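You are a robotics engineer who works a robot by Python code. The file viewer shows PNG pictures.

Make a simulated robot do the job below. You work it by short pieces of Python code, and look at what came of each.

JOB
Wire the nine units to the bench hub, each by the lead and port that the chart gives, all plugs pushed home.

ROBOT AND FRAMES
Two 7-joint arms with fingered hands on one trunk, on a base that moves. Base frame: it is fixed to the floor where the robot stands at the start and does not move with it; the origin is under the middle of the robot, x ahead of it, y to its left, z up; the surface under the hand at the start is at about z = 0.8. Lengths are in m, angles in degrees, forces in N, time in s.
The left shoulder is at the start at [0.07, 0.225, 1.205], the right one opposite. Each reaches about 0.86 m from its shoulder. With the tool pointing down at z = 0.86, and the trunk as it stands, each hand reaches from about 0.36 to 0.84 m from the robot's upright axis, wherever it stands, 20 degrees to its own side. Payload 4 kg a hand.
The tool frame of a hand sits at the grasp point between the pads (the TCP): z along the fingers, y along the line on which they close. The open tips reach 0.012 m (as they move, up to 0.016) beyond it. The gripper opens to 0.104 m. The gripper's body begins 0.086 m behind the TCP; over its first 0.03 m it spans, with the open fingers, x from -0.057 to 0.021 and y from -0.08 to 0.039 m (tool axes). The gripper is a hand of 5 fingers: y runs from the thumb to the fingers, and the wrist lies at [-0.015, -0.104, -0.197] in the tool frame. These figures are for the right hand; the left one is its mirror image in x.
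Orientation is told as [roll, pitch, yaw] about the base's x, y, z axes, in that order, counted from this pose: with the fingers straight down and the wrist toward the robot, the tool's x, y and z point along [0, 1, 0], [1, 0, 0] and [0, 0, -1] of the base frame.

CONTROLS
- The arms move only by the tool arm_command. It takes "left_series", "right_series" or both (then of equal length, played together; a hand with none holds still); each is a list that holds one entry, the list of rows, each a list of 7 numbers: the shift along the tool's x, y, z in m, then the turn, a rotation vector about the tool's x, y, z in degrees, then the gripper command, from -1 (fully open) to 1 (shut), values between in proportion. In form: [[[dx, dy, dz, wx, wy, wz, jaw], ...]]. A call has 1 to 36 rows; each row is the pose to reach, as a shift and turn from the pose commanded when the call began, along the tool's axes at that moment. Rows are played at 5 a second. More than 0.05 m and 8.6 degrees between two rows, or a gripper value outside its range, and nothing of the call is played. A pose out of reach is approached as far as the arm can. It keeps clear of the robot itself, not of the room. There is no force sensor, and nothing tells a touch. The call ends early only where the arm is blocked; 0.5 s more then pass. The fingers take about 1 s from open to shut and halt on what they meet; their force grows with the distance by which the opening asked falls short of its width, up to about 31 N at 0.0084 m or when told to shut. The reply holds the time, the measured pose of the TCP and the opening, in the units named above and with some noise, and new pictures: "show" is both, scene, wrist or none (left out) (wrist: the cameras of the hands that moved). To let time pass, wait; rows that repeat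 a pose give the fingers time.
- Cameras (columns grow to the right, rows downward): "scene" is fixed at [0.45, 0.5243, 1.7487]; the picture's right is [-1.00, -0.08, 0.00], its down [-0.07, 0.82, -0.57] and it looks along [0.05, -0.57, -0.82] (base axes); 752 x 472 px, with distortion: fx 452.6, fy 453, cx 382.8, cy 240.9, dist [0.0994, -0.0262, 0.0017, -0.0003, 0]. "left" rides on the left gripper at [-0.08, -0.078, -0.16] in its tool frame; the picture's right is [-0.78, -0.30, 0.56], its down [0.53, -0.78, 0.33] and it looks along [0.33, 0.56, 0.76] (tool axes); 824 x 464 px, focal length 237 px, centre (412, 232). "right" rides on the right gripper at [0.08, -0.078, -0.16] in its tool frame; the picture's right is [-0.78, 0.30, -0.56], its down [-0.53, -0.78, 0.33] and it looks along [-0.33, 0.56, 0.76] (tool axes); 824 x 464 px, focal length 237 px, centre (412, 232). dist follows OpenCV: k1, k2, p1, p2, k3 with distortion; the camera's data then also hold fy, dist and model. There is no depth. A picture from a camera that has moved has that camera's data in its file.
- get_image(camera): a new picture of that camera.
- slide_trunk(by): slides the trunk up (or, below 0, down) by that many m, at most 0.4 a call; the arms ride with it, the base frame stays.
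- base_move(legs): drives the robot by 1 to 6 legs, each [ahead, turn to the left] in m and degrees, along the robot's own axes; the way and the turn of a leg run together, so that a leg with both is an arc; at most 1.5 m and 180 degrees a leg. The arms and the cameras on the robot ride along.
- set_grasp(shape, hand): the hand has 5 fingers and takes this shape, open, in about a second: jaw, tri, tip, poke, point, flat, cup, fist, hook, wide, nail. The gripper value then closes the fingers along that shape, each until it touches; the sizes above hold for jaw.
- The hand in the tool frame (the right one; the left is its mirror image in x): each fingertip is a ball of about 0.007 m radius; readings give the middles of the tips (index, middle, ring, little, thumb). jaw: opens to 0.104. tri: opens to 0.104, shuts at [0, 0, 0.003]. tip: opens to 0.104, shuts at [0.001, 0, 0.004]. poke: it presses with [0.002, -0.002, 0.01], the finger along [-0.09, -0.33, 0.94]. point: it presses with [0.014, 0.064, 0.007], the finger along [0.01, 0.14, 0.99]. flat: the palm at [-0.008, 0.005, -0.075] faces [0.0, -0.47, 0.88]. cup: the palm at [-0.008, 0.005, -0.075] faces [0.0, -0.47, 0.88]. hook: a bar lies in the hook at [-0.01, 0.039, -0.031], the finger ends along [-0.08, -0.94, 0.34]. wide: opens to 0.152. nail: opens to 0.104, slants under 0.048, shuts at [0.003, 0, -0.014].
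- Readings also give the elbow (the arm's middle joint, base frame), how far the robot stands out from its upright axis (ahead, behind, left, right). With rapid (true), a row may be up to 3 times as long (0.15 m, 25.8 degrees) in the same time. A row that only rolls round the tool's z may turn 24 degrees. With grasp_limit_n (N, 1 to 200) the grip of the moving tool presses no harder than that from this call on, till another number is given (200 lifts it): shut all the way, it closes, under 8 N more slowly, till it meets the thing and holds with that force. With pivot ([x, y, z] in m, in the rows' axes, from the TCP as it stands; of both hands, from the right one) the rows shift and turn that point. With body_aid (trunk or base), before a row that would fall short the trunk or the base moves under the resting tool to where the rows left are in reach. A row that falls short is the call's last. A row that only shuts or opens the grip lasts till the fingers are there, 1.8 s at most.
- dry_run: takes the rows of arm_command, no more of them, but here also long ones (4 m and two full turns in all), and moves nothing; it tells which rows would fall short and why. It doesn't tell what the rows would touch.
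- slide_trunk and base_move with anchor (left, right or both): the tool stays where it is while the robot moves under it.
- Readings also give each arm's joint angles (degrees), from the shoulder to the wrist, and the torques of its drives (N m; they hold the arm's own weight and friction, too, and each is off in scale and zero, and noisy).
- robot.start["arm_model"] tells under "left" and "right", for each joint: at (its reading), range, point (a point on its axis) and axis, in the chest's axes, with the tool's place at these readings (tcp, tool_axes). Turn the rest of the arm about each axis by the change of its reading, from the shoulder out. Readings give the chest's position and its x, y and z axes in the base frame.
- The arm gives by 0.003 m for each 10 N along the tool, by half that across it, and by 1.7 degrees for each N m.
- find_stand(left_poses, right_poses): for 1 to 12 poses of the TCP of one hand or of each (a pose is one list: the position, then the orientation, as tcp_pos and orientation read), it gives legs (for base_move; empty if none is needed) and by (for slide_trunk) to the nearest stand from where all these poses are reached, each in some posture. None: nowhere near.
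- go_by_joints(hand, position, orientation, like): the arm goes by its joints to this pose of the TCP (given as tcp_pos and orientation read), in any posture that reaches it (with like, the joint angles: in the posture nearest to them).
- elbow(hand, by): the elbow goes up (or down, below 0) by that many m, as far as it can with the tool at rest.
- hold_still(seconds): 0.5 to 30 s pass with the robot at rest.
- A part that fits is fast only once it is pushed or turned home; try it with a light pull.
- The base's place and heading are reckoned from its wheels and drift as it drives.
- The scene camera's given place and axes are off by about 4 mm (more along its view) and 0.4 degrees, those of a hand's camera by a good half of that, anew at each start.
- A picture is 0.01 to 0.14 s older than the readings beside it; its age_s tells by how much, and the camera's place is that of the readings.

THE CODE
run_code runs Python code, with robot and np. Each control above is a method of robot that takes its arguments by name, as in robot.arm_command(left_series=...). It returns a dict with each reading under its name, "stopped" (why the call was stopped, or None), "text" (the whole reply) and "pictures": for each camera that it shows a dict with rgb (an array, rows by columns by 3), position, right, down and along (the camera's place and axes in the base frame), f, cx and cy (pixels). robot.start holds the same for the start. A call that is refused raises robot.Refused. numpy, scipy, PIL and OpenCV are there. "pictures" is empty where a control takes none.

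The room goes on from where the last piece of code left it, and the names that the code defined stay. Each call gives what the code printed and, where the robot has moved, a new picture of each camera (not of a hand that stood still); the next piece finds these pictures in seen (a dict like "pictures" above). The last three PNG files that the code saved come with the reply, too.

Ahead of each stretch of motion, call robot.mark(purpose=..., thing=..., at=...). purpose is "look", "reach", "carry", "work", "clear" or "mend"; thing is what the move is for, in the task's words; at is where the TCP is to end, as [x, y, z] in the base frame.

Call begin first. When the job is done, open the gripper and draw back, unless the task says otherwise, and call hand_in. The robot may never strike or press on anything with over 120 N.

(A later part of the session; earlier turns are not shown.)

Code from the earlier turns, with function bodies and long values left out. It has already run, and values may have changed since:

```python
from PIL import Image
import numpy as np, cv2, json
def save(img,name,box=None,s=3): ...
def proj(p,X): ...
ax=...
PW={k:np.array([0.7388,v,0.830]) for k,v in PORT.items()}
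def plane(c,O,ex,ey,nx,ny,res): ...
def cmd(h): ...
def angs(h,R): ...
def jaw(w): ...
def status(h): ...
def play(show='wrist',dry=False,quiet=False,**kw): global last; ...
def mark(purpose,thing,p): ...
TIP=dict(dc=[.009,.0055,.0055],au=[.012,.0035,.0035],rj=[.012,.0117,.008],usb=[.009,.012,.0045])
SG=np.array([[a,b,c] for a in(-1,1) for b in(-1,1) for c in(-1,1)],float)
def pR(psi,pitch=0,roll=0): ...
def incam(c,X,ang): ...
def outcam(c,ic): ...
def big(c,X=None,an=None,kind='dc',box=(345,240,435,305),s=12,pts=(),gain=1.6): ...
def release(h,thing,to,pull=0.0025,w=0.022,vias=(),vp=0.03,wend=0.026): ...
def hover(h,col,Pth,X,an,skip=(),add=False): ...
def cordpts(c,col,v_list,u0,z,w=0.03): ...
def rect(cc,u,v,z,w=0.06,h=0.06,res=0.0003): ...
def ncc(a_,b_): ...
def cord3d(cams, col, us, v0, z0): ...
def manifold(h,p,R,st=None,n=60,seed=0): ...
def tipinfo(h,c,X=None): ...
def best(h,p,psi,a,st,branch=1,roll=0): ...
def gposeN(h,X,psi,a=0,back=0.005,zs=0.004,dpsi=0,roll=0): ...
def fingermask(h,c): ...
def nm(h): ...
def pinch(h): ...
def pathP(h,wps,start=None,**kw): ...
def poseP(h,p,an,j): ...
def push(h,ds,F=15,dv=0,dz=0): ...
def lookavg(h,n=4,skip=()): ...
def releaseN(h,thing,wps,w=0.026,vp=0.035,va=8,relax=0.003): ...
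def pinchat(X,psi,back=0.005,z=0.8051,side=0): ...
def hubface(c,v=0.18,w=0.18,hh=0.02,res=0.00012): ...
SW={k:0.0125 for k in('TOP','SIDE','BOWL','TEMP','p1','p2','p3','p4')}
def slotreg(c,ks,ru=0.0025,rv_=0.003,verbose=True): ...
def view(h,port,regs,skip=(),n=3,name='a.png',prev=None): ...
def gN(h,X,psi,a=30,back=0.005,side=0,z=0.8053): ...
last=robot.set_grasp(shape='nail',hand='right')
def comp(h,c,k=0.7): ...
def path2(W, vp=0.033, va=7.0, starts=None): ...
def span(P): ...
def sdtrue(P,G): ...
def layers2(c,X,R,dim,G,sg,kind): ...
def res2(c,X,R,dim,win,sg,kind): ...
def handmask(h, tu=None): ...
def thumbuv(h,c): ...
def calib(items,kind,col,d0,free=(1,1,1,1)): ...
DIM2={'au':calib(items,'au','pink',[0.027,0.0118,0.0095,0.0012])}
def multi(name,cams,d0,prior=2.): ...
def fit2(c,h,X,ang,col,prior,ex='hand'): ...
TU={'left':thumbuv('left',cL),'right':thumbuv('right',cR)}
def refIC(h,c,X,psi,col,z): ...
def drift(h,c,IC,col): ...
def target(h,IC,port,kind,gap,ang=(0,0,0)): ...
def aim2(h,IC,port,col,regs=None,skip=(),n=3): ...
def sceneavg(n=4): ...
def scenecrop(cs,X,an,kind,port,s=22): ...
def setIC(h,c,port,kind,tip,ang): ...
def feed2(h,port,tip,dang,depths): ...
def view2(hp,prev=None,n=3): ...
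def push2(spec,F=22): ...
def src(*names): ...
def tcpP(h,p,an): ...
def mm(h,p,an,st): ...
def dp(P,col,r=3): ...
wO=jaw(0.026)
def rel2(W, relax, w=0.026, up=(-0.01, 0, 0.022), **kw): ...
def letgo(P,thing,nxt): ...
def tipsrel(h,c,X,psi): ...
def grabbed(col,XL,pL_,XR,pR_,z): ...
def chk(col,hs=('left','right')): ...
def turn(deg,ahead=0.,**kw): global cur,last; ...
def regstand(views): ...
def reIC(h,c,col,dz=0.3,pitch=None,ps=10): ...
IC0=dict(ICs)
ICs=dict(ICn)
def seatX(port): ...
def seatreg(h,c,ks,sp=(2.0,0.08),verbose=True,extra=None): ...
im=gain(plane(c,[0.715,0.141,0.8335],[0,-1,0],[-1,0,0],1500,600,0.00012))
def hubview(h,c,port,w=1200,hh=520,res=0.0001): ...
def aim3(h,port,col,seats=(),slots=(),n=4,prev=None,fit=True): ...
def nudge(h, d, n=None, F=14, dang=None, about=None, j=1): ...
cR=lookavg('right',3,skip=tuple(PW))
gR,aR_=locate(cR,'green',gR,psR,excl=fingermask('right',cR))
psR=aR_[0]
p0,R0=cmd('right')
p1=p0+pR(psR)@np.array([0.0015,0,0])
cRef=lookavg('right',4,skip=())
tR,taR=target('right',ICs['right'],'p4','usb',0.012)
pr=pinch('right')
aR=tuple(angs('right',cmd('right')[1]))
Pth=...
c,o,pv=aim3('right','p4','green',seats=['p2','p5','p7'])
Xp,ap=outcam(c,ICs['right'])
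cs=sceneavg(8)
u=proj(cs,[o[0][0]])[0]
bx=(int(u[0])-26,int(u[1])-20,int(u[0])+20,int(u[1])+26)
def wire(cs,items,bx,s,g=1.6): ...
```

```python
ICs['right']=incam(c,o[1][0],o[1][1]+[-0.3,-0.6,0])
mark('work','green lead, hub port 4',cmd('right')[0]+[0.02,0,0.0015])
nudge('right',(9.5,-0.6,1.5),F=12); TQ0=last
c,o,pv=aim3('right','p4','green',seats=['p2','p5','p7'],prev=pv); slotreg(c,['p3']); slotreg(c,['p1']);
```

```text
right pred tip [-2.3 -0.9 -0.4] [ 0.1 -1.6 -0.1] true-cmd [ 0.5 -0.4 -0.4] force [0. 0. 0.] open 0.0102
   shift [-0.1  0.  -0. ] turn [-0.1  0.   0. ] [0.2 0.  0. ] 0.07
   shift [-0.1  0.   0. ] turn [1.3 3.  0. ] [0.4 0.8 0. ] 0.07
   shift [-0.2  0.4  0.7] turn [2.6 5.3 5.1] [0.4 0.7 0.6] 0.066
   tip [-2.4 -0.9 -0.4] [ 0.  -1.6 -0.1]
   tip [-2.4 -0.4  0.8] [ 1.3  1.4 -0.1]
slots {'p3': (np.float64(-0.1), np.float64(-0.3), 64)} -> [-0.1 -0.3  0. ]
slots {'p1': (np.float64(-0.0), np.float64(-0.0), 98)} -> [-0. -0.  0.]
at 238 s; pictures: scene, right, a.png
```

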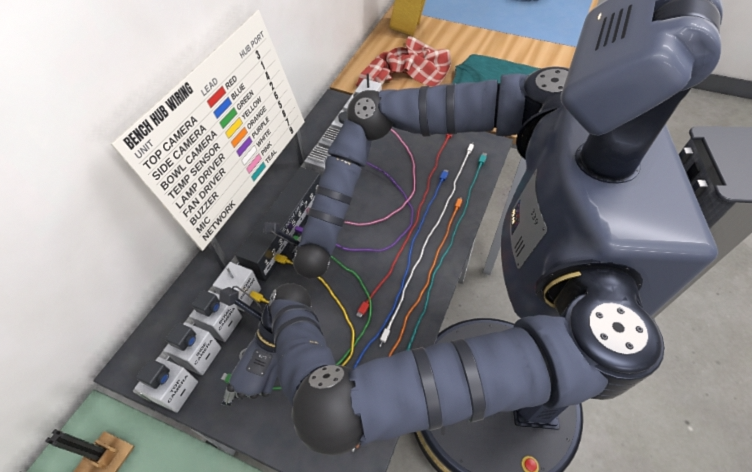

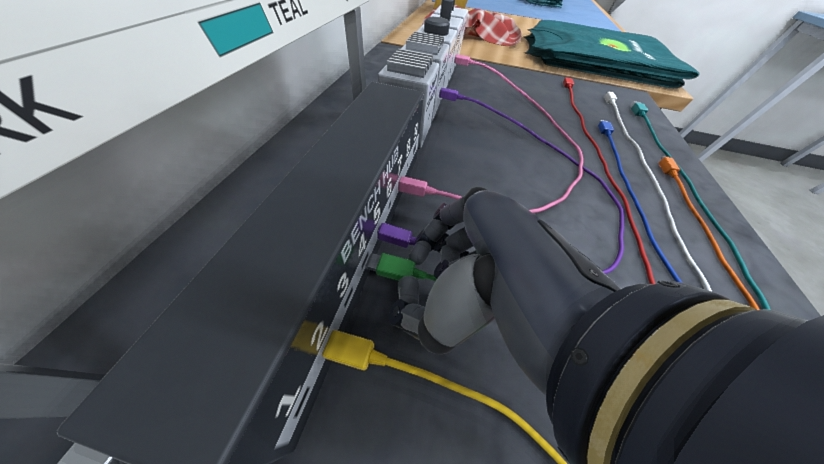

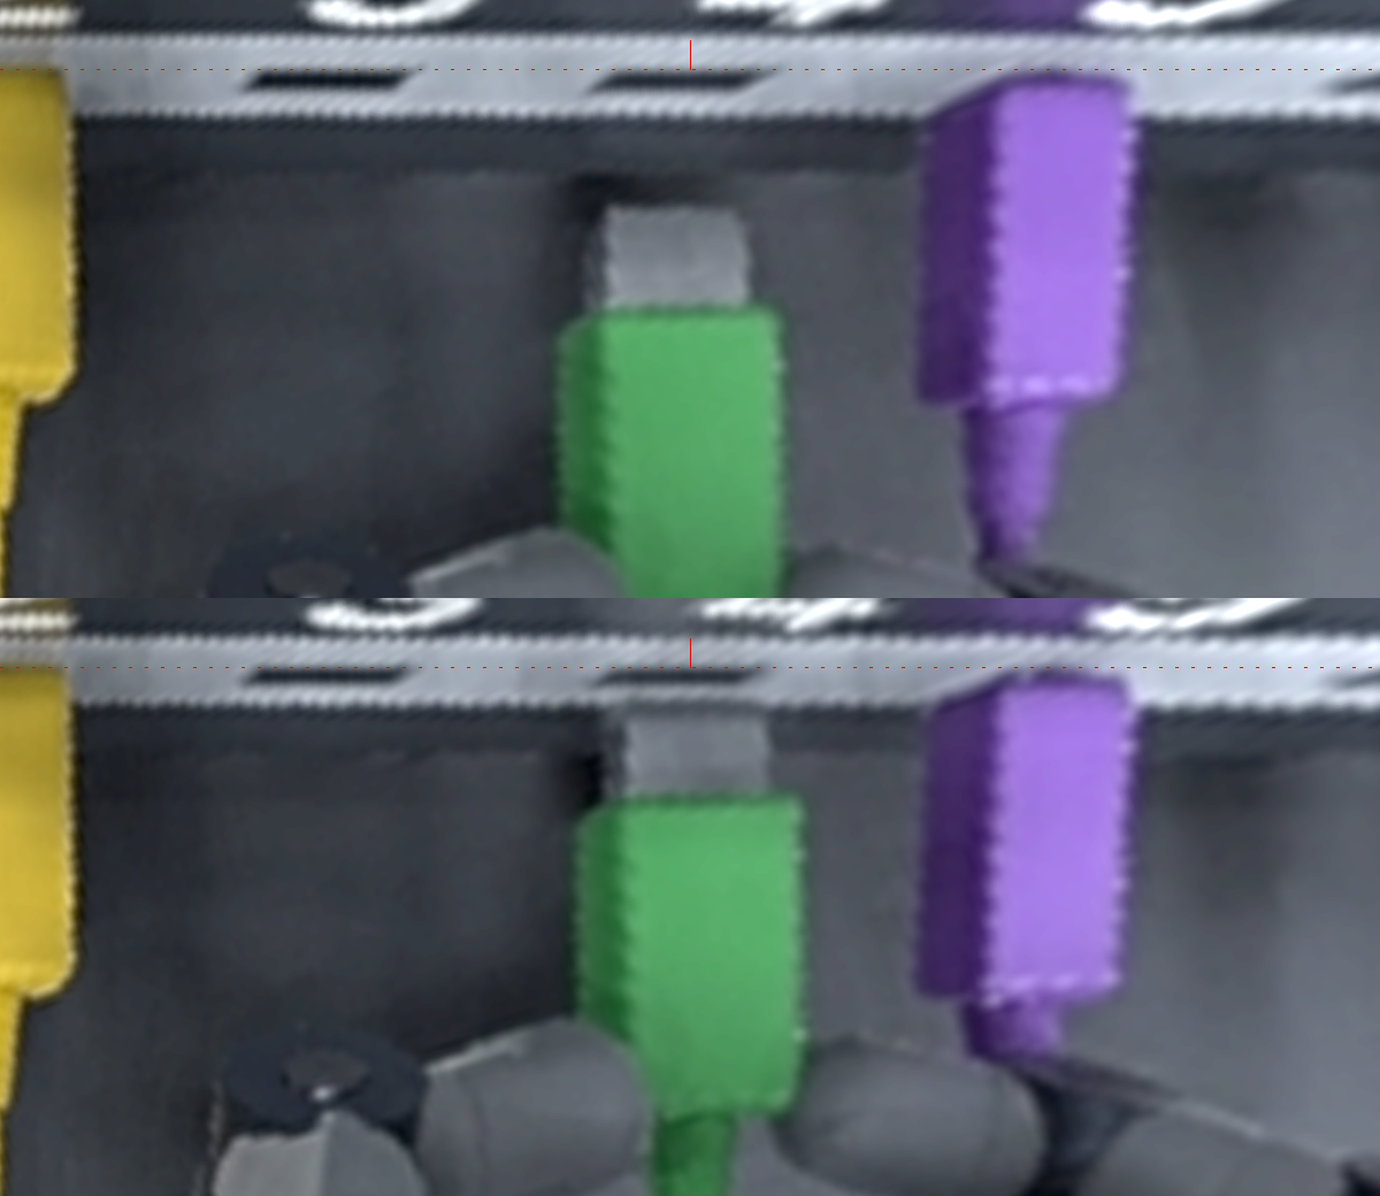

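```python
p0,R0=cmd('right')
play(right=[(p0+np.array(d_)*1e-3,R0,1) for d_ in((1.2,0.7,0),(2.8,0.7,0),(4.4,0.7,0),(5.8,0.7,0))],grasp_limit_n=12,quiet=True)
c,o,pv=aim3('right','p4','green',seats=['p2','p5','p7'],prev=pv); status('right')
```

```text
right pred tip [ 0.9 -0.7 -0.4] [ 0.1 -1.7 -0.1] true-cmd [-2.2 -0.9 -0.3] force [-4.1 -2.4 -0.4] open 0.0092
   shift [-0.2  0.5  0. ] turn [1.8 0.  0. ] [0.2 0.  0. ] 0.062
   shift [-0.2  0.8  0.4] turn [5.5 8.4 0. ] [0.4 0.8 0. ] 0.054
   shift [-0.3  1.   0.8] turn [5.5 8.4 2.6] [0.4 0.8 0.7] 0.053
   tip [ 0.7  0.6 -0.4] [ 1.9 -1.7 -0.1]
   tip [0.5 2.3 3.4] [ 5.6  6.6 -0.1]
right t 239.1 stop None pos [0.7069 0.1389 0.8215] ang [-2.4 31.8 -2.2] err mm [-3.1 -0.1  0.5] deg [-0.2  0.2  0. ] open 0.0092
   q [82.0, 6.9, -122.1, 74.6, -113.6, 99.2, 17.2] tq [17.4, -0.16, 7.14, -1.48, -2.01, 0.24, 0.0] idx [  5.   11.9 -13.5] thumb [  2.3 -13.4 -15.1] chest z 1.2055
at 239 s; pictures: scene, right, a.png
```

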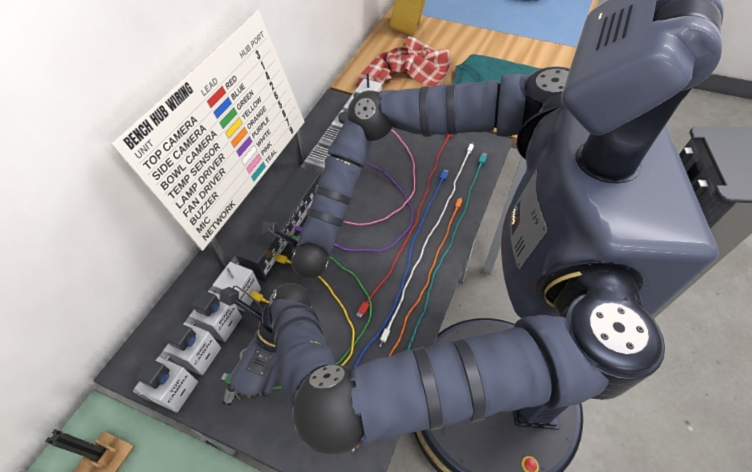

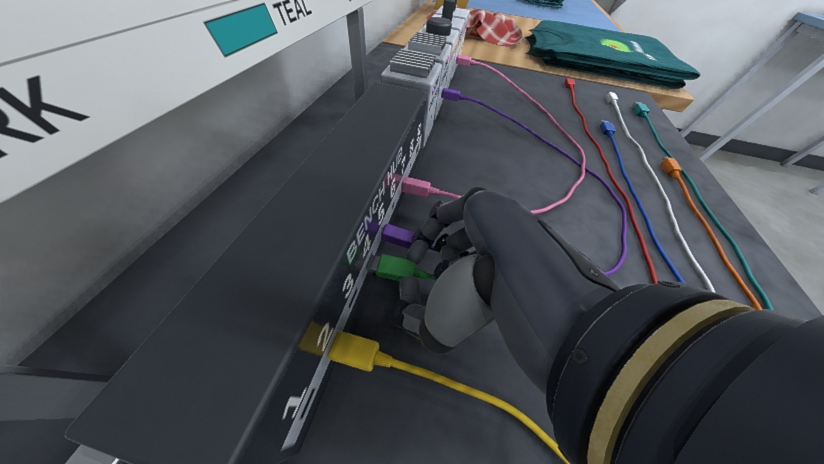

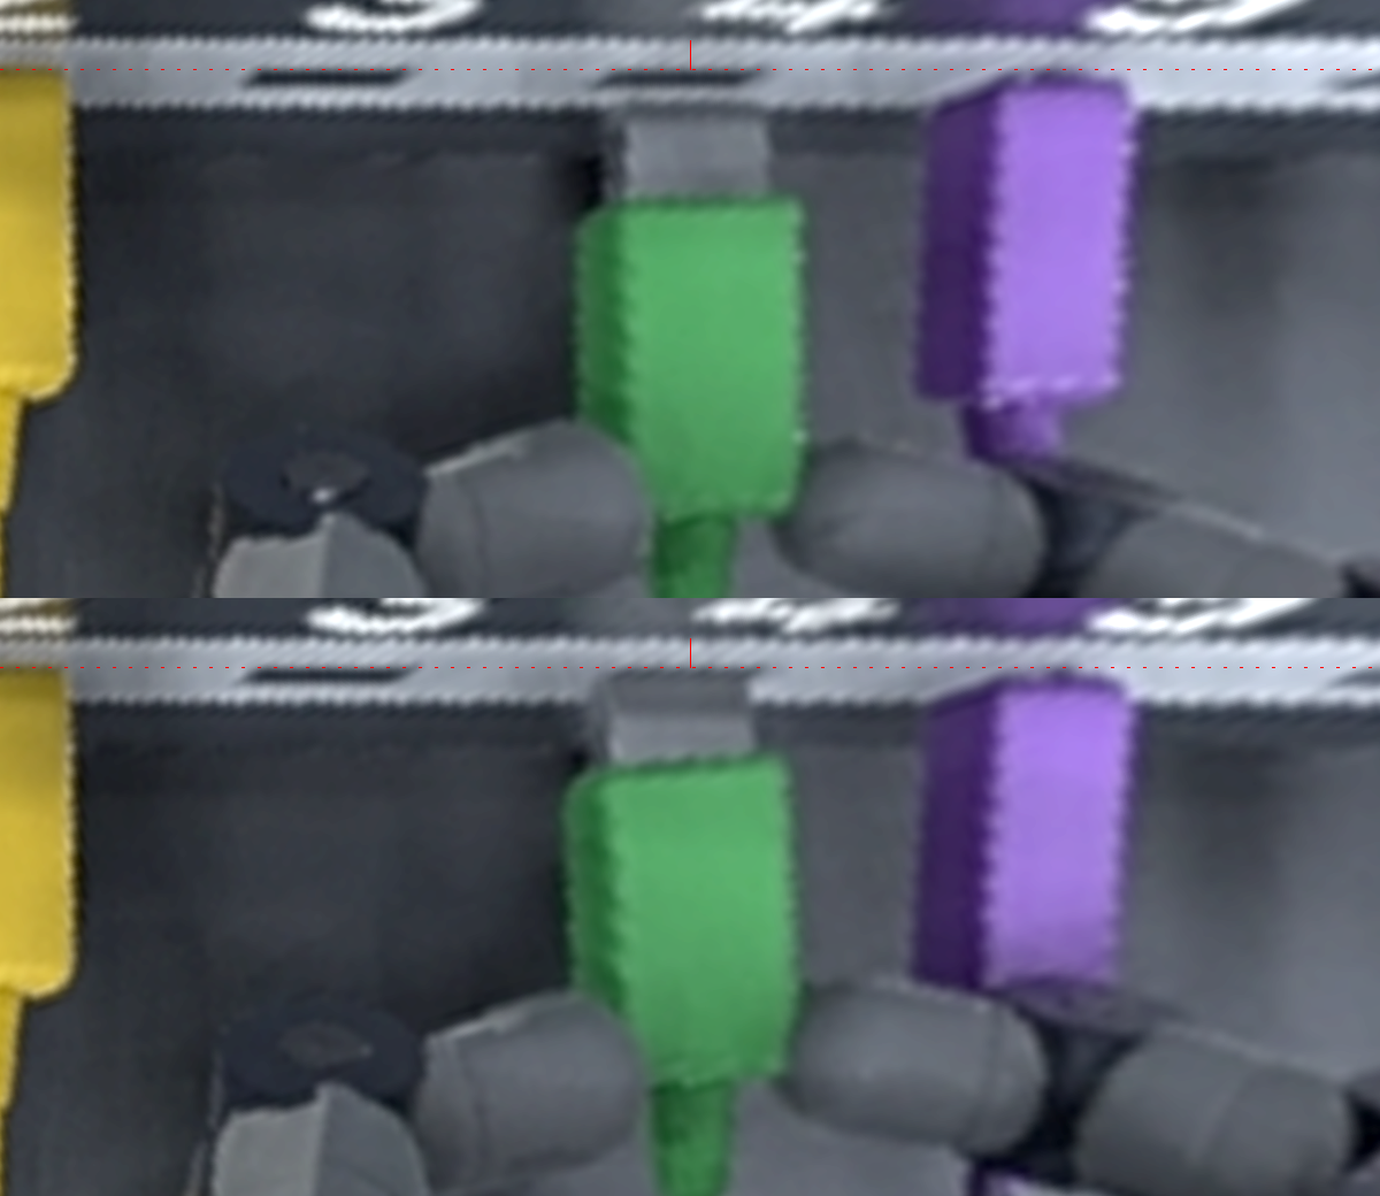

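```python
c8=seatreg('right',lookavg('right',12,skip=tuple(PW)),['p2','p5','p7'],verbose=False); print(np.round(c8['position'],4))
import matplotlib; matplotlib.use('Agg'); import matplotlib.pyplot as plt
def prof(c,v0,v1,z,us):
    V,U=np.meshgrid(np.linspace(v0,v1,25),us); uv=proj(c,np.c_[U.ravel(),V.ravel(),np.full(U.size,z)])-0.5; uv=uv.reshape(*U.shape,2).astype(np.float32)
    return cv2.remap(c['rgb'].astype(np.float32),uv[...,0],uv[...,1],cv2.INTER_CUBIC).mean(1)
us=0.7381-np.arange(-0.004,0.045,0.0002); fig,ax=plt.subplots(figsize=(14,8)); zp=PW['p4'][2]
for nme,v,w,z in(('yellow',PW['p2'][1],.005,zp+.0043),('green',0.142,.004,zp+.0043),('purple',PW['p5'][1],.0025,zp+.0065),('pink',PW['p7'][1],.0025,zp+.0065),('gray',0.222,.004,0.8011),('black',0.182,.004,0.8011)):
    ax.plot((0.7381-us)*1e3,prof(c8,v-w,v+w,z,us).max(1),color=nme if nme!='yellow' else 'orange')
ax.grid(); ax.set_xticks(range(-4,46,2)); fig.savefig('b.png',dpi=90)
im=plane(c8,[0.722,0.160,zp+0.0043],[0,-1,0],[-1,0,0],1500,600,0.00009); save(np.clip(im*1.9,0,255).astype(np.uint8),'a.png',s=1)
```

```text
[0.6944 0.2239 0.9965]
Traceback (most recent call last):
  File "code176", line 2, in <module>
    import matplotlib; matplotlib.use('Agg'); import matplotlib.pyplot as plt
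    ^^^^^^^^^^^^^^^^^
ModuleNotFoundError: No module named 'matplotlib'
at 239 s; pictures: none, as the robot has not moved
```

```python
def prof(c,v0,v1,z,us):
    V,U=np.meshgrid(np.linspace(v0,v1,25),us); uv=proj(c,np.c_[U.ravel(),V.ravel(),np.full(U.size,z)])-0.5; uv=uv.reshape(*U.shape,2).astype(np.float32)
    return cv2.remap(c['rgb'].astype(np.float32),uv[...,0],uv[...,1],cv2.INTER_CUBIC).mean(1)
def plot(curves,x0,x1,y0,y1,name,W=1400,H=800,dx=2):
    I=np.full((H,W,3),255,np.uint8)
    for x in np.arange(np.ceil(x0/dx)*dx,x1,dx): X=int((x-x0)/(x1-x0)*W); cv2.line(I,(X,0),(X,H),(220,220,220),1); cv2.putText(I,'%g'%x,(X+2,H-5),0,0.5,(0,0,0),1)
    for xs,ys,col in curves: cv2.polylines(I,[np.c_[(xs-x0)/(x1-x0)*W,H-(ys-y0)/(y1-y0)*H].astype(np.int32)],False,col,2)
    Image.fromarray(I).save(name)
us=0.7381-np.arange(-0.004,0.045,0.0002); zp=PW['p4'][2]; cur_=[]
for col,v,w,z in(((230,170,0),PW['p2'][1],.005,zp+.0043),((0,160,0),0.142,.004,zp+.0043),((130,0,200),PW['p5'][1],.0025,zp+.0065),((255,100,170),PW['p7'][1],.0025,zp+.0065),((120,120,120),0.222,.004,0.8011),((0,0,0),0.182,.004,0.8011)):
    cur_.append(((0.7381-us)*1e3,prof(c8,v-w,v+w,z,us).max(1),col))
plot(cur_,-4,45,20,220,'b.png')
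im=plane(c8,[0.722,0.160,zp+0.0043],[0,-1,0],[-1,0,0],1500,600,0.00009); save(np.clip(im*1.7,0,255).astype(np.uint8),'a.png',s=1)
```

```text
at 239 s; pictures: b.png, a.png
```

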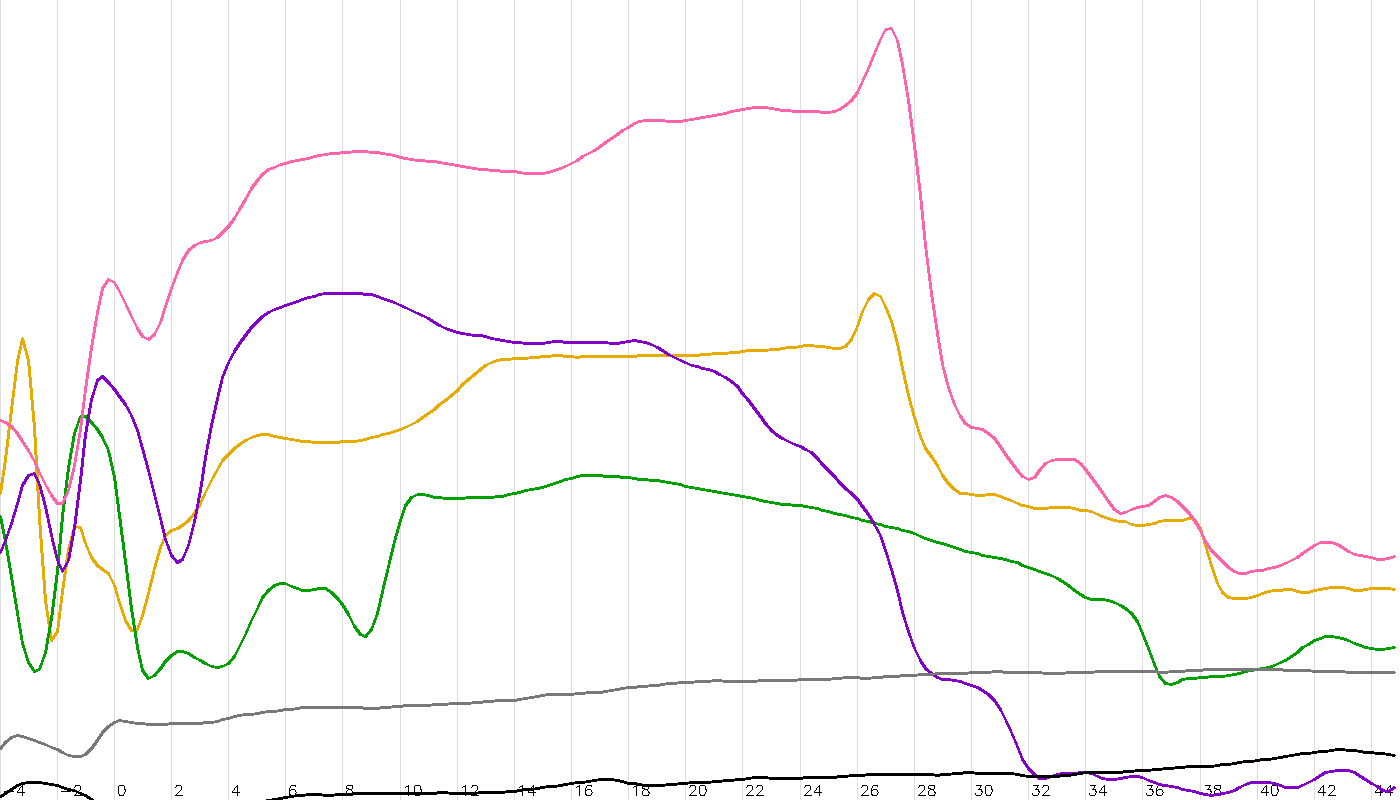

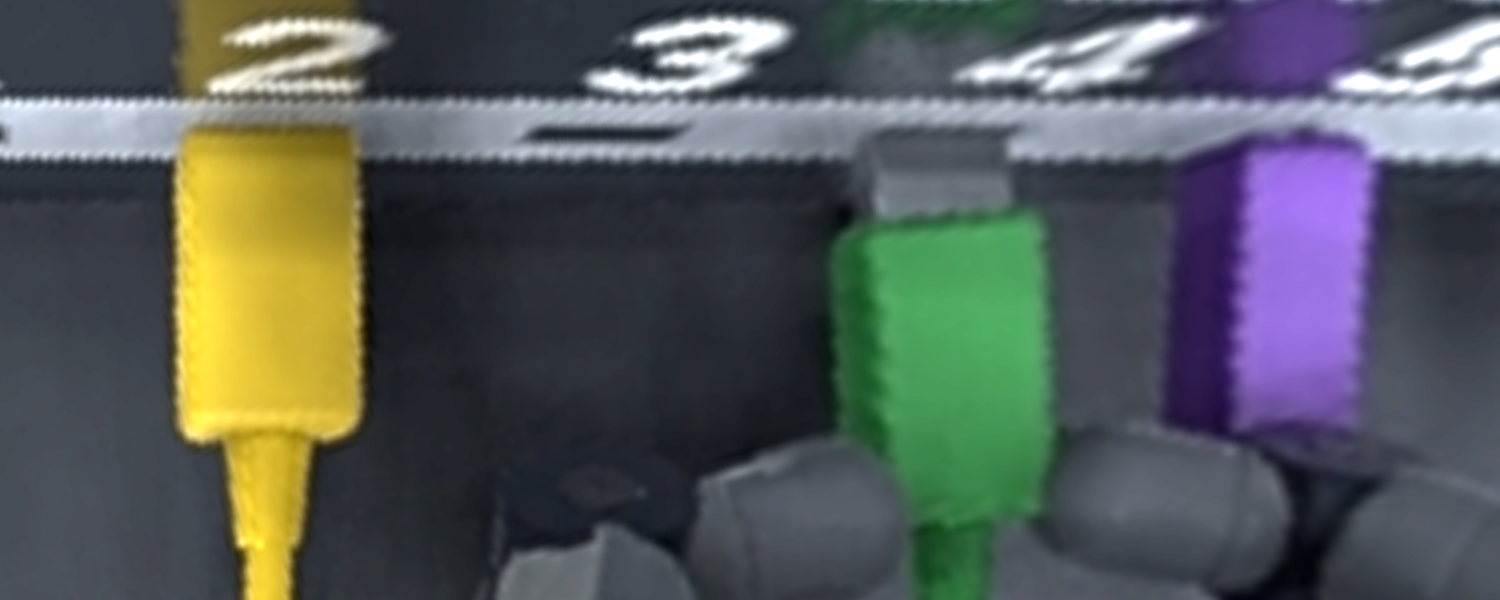

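```python
def hubview(h,c,port,w=1200,hh=520,res=0.00009,g=1.7):
    X=PW[port]; im=plane(c,[X[0]-0.018,X[1],X[2]+0.0025],[0,-1,0],[-1,0,0],w,hh,res); im=np.clip(im*min(g,200/np.percentile(im,90)),0,255).astype(np.uint8); y=int(hh/2-0.018/res)
    for x in range(0,w,14): im[y,x:x+3]=(255,0,0)
    for s_ in(-1,1): x=int(w/2+s_*SW[port]/2/res); cv2.line(im,(x,y-28),(x,y-8),(255,0,0),1)
    return im
pv=hubview('right',c8,'p4')
nudge('right',(0.3,-0.8,0.5),n=3,F=12,dang=(-5,0,0),about=PW['p4']-[0.018,0,0])
c,o,pv=aim3('right','p4','green',seats=['p2','p5','p7'],prev=pv,n=8); status('right')
```

```text
right pred tip [ 2.1 -2.3 -0.7] [-4.8 -1.6 -0.1] true-cmd [-1.2  0.  -1.2] force [-1.8 -0.3 -0. ] open 0.0092
   shift [-0.4  0.6 -0. ] turn [ 3.  0. -0.] [0.2 0.  0. ] 0.061
   shift [-0.2  0.8  0.2] turn [7.1 8.8 0. ] [0.4 0.8 0. ] 0.053
   shift [-0.2  0.9  0.3] turn [7.2 8.9 0.4] [0.4 0.8 0.7] 0.053
   tip [ 1.9 -0.4 -0.7] [-1.8 -1.6 -0.1]
   tip [1.8 1.4 3.1] [ 2.3  7.2 -0.1]
right t 240.0 stop None pos [0.7082 0.1396 0.8209] ang [-7.2 31.9 -2. ] err mm [-2.   0.5 -0.6] deg [-0.   0.1  0.2] open 0.0092
   q [81.0, 5.5, -120.9, 70.2, -111.3, 100.8, 18.2] tq [16.92, -0.02, 6.28, -1.24, -1.25, 0.53, -0.07] idx [  5.   11.9 -13.5] thumb [  2.3 -13.4 -15.1] chest z 1.2055
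at 240 s; pictures: scene, right, a.png
```

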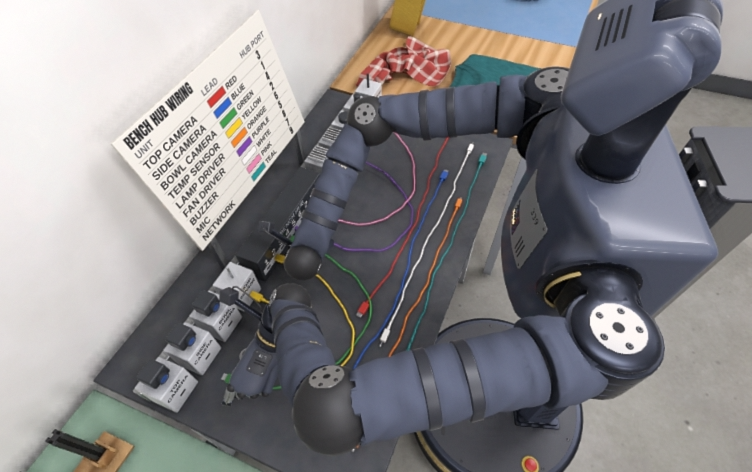

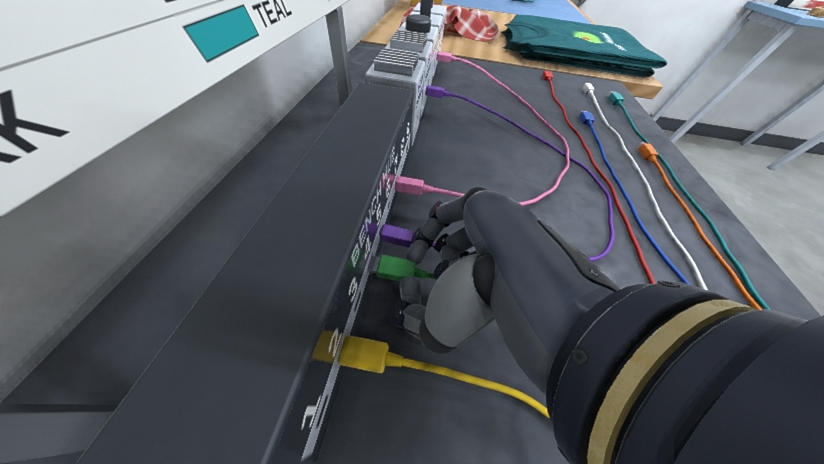

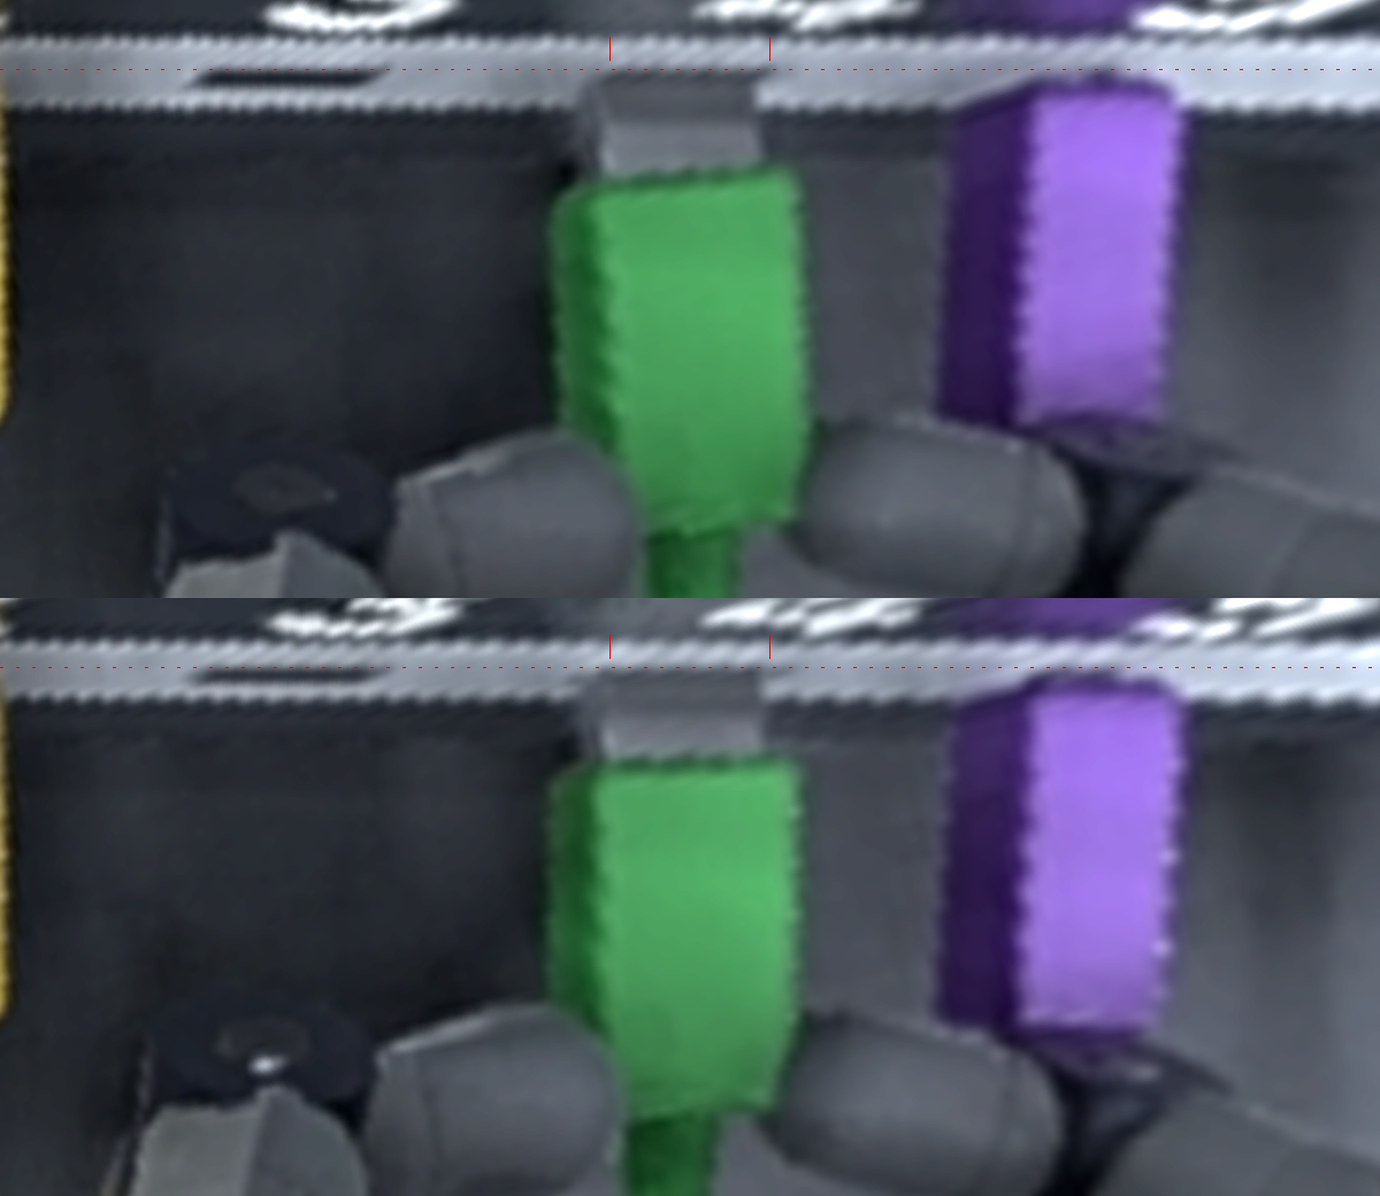

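```python
ICs['right']=incam(c,o[1][0]+[-0.0000,-0.0006,-0.0015],o[1][1]+[-0.8,-2.5,0])
nudge('right',(4.0,0,0.3),n=4,F=15,dang=(-1,-4.0,0),about=PW['p4'])
c,o,pv=aim3('right','p4','green',seats=['p2','p5','p7'],prev=pv,n=8); status('right')
```

```text
right pred tip [4.  0.3 0.9] [0.3 0.8 0.2] true-cmd [-3.3  0.1 -1. ] force [-6.8  0.1 -0.4] open 0.009
   shift [-0.5 -0.4  0. ] turn [-0.1  0.   0. ] [0.2 0.  0. ] 0.064
   shift [-0.5 -0.2  0.2] turn [1.  2.6 0. ] [0.4 0.8 0. ] 0.063
   shift [-0.5 -0.2  0.4] turn [1.  2.5 2.2] [0.4 0.7 0.7] 0.062
   tip [ 3.4 -0.1  0.9] [0.2 0.8 0.2]
   tip [3.5 0.5 2.2] [1.3 3.4 0.2]
right t 241.2 stop None pos [0.71   0.1397 0.8231] ang [-8.3 27.8 -2.4] err mm [-3.5  0.1 -0.6] deg [ 0.1  0.2 -0. ] open 0.009
   q [81.1, 5.5, -119.3, 67.4, -108.6, 101.0, 13.8] tq [18.74, 1.55, 5.9, -2.54, -2.43, 0.51, 0.04] idx [  6.4  10.7 -13. ] thumb [  2.3 -13.4 -15.1] chest z 1.2055
at 241 s; pictures: scene, right, a.png
```

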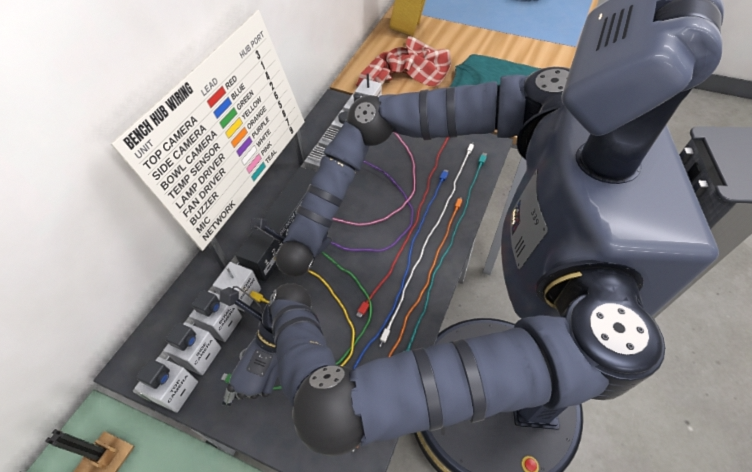

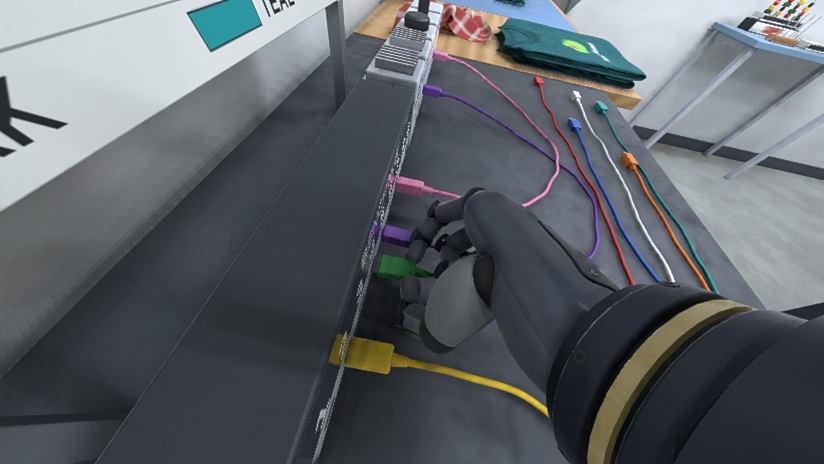

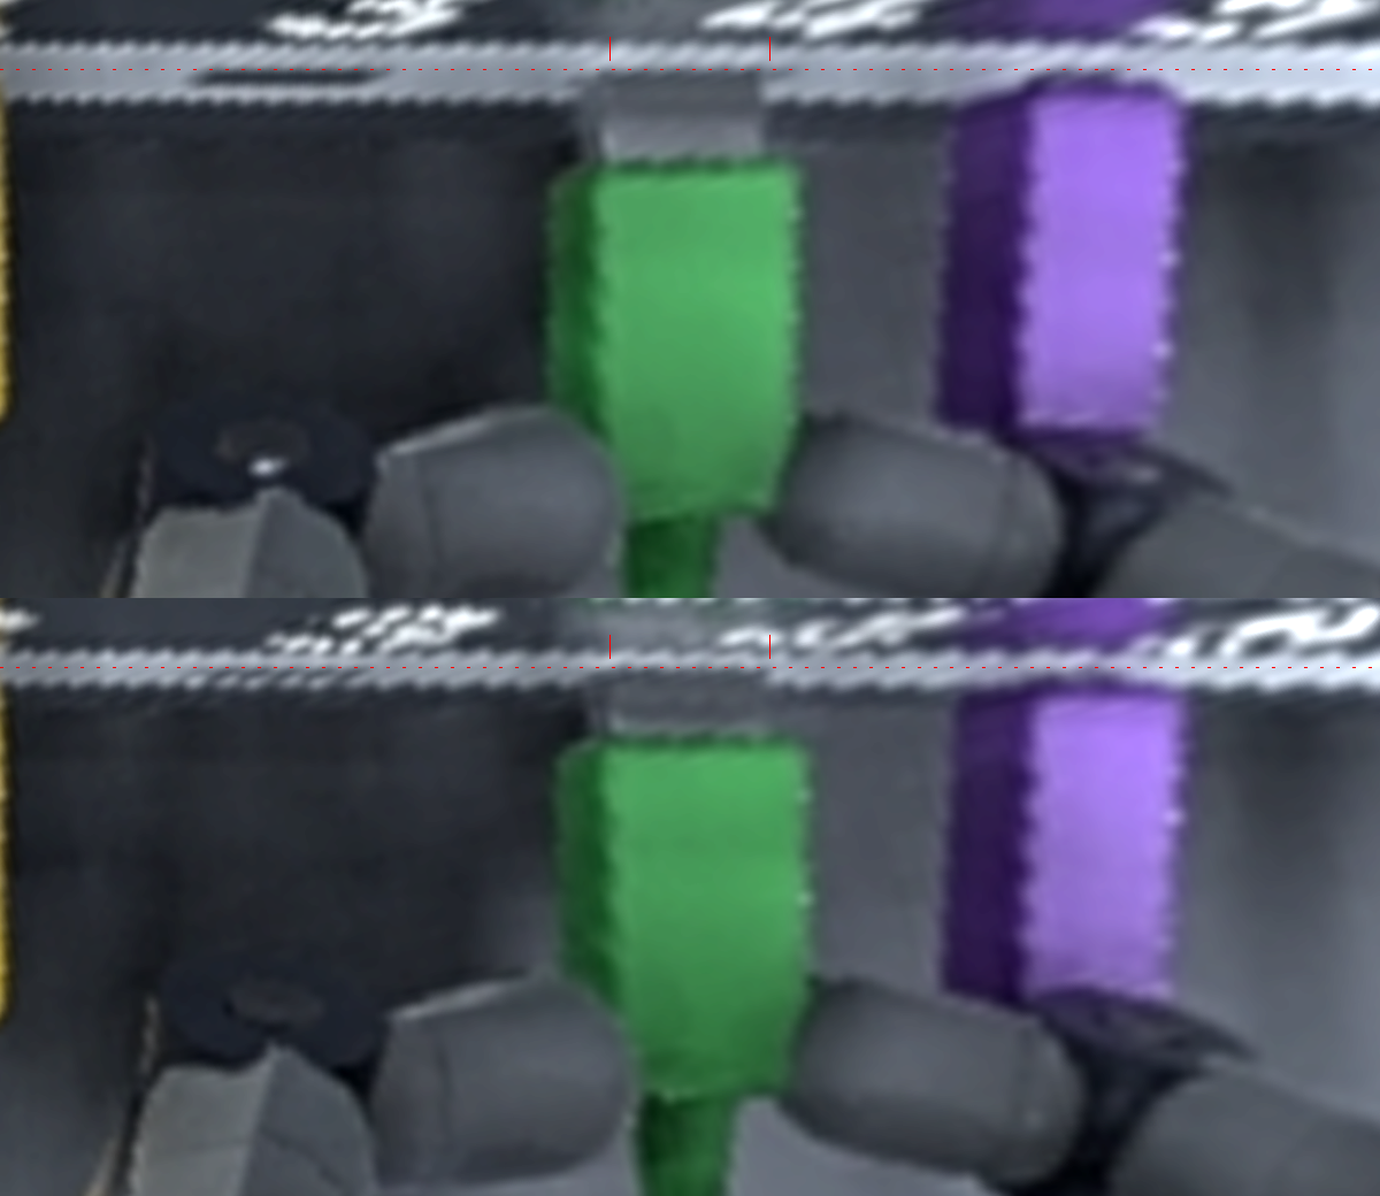

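```python
nudge('right',(4.0,0,0.6),n=3,F=20,dang=(-1.5,0,0),about=pinch('right'))
c,o,pv=aim3('right','p4','green',seats=['p2','p5','p7'],prev=pv,n=8); status('right')
```

```text
right pred tip [6.6 0.4 1.7] [-0.9  0.6  0.3] true-cmd [-4.7  0.9 -0.7] force [-9.   1.3 -0.7] open 0.0086
   shift [-2.   0.1 -0. ] turn [-1.6  0.   0. ] [0.2 0.  0. ] 0.057
   shift [-1.9  0.1  0.1] turn [1.2 6.  0. ] [0.4 0.8 0. ] 0.057
   shift [-2.   0.3  0.5] turn [1.  5.4 3.8] [0.4 0.8 0.6] 0.054
   tip [ 4.5 -0.2  1.7] [-2.5  0.6  0.3]
   tip [4.5 1.  4.1] [0.3 6.6 0.3]
right t 242.0 stop None pos [0.7115 0.14   0.825 ] ang [-9.4 27.8 -2.3] err mm [-6.   0.5  0.7] deg [0.2 0.2 0.4] open 0.0086
   q [81.0, 5.1, -119.0, 65.8, -108.0, 101.2, 13.4] tq [19.26, 2.42, 5.36, -3.31, -2.92, 0.67, 0.13] idx [  3.6  11.2 -12.6] thumb [  2.3 -13.4 -15.1] chest z 1.2048
at 242 s; pictures: scene, a.png
```

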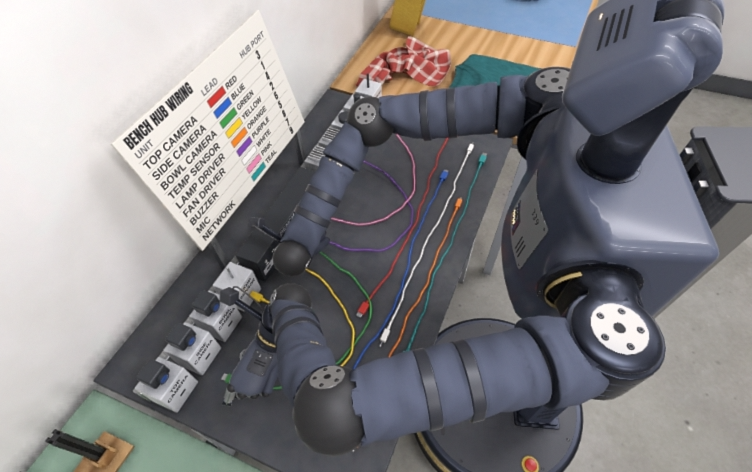

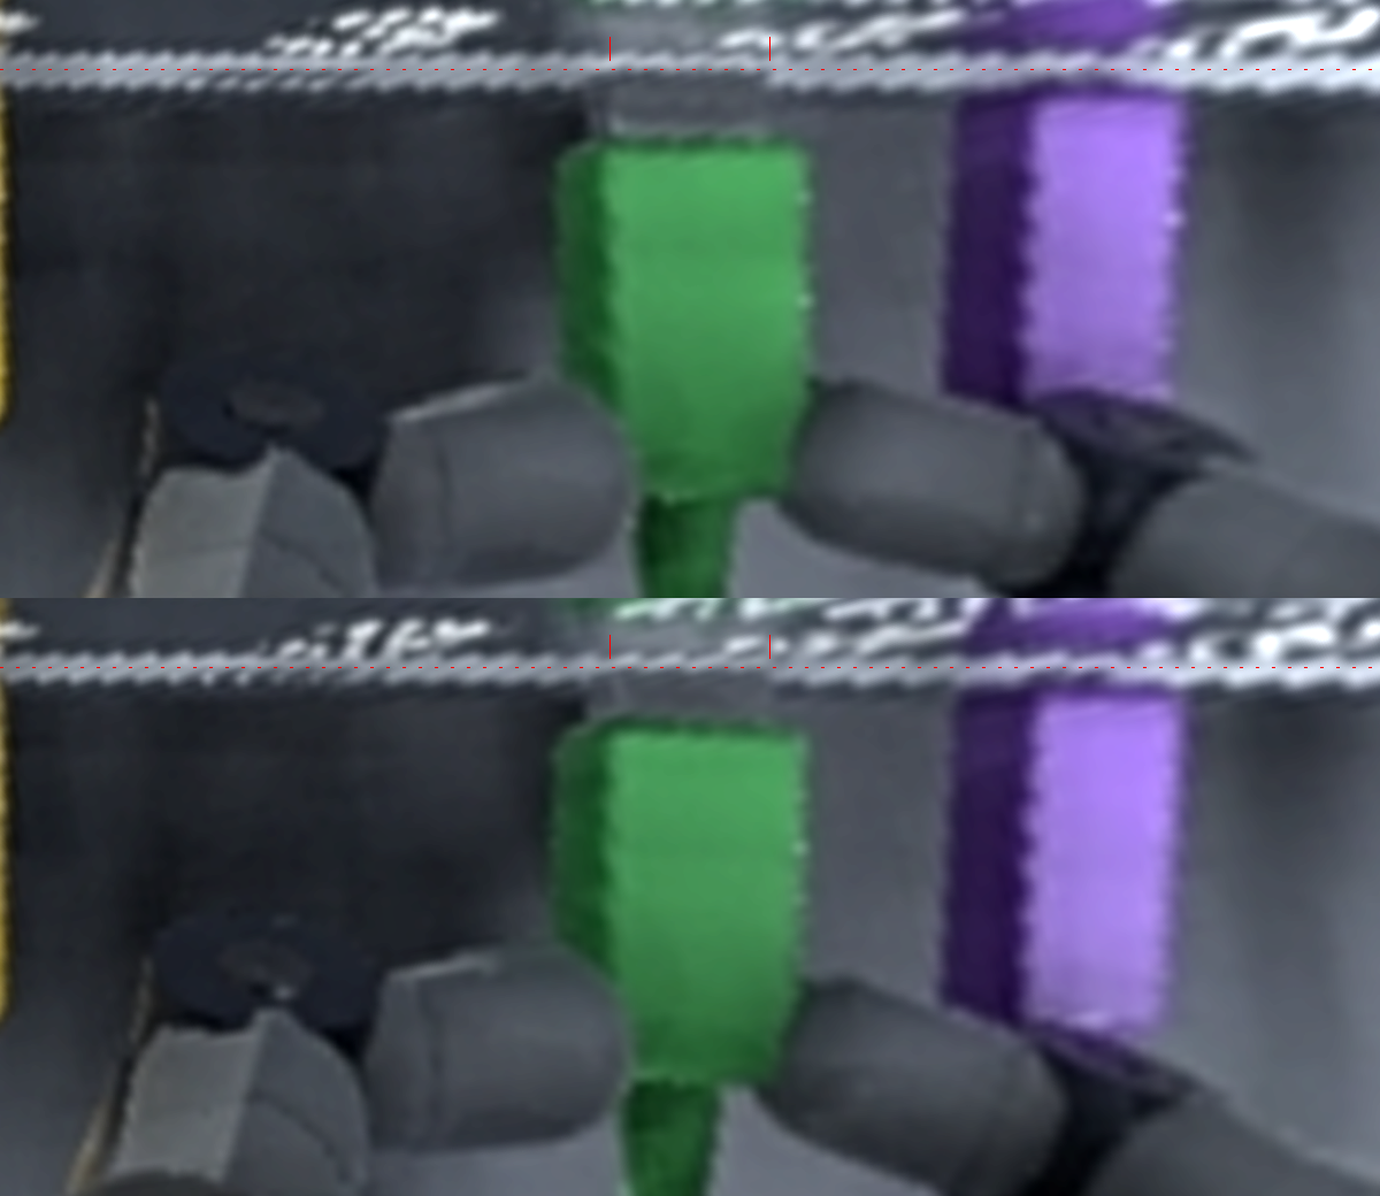

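```python
def bootpush(h,port,kind,gap,an=None,dv=None,z=0.8322,wopen=None,pre=0.005,ends=(0.0025,0.005,0.0075,0.009),F=31,dry=False):
    sg=1 if h=='left' else -1; an=an or (6*sg,29,1.8*sg); v=PW[port][1]+(0.001*sg if dv is None else dv)
    w=jaw(wopen or (DIM2[kind][1]+0.003)); u=PW[port][0]-gap-DIM2[kind][0]-0.008
    p0=pinch(h); a0=np.array(angs(h,cmd(h)[1])); s1=poseP(h,p0-[pre,0,0],a0,1); s2=poseP(h,p0-[pre+0.001,0,0],a0,w)
    S=[s1,s2]+pathP(h,[((u,v,z),an,w)],start=s2,vp=0.012,va=5)+[poseP(h,(u,v,z),an,1)]+[poseP(h,(u+e,v,z),an,1) for e in ends]
    return play(**{h:S},grasp_limit_n=F,dry=dry) if not dry else play(**{h:S},dry=True)
print(pinch('right'))
bootpush('right','p4','usb',0.0046,an=(-7,28.5,-2),ends=(0.003,0.006,0.008))
c,o,pv=aim3('right','p4','green',seats=['p2','p5','p7'],prev=pv,n=6,fit=False)
```

```text
[0.71302754 0.14088679 0.8381626 ]
right t 246.4 stop None pos [0.7022 0.139  0.8177] ang [-7.  28.3 -2.2] err mm [-8.2  0.1 -0.7] deg [-0.2  0.2  0. ] open 0.0
   q [80.8, 6.0, -120.0, 69.7, -109.5, 100.4, 15.2] tq [21.44, 1.57, 7.21, -3.76, -4.0, 0.18, 0.06] idx [  4.5   4.  -14.2] thumb [  2.1 -10.4 -15.7] chest z 1.2037
right pred tip [-2.9 -0.3 -4.1] [1.6 1.  0.2] true-cmd [-7.  -0.5 -0.8] force [-12.2  -3.1  -2.1] open 0.0
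at 247 s; pictures: scene, right, a.png
```

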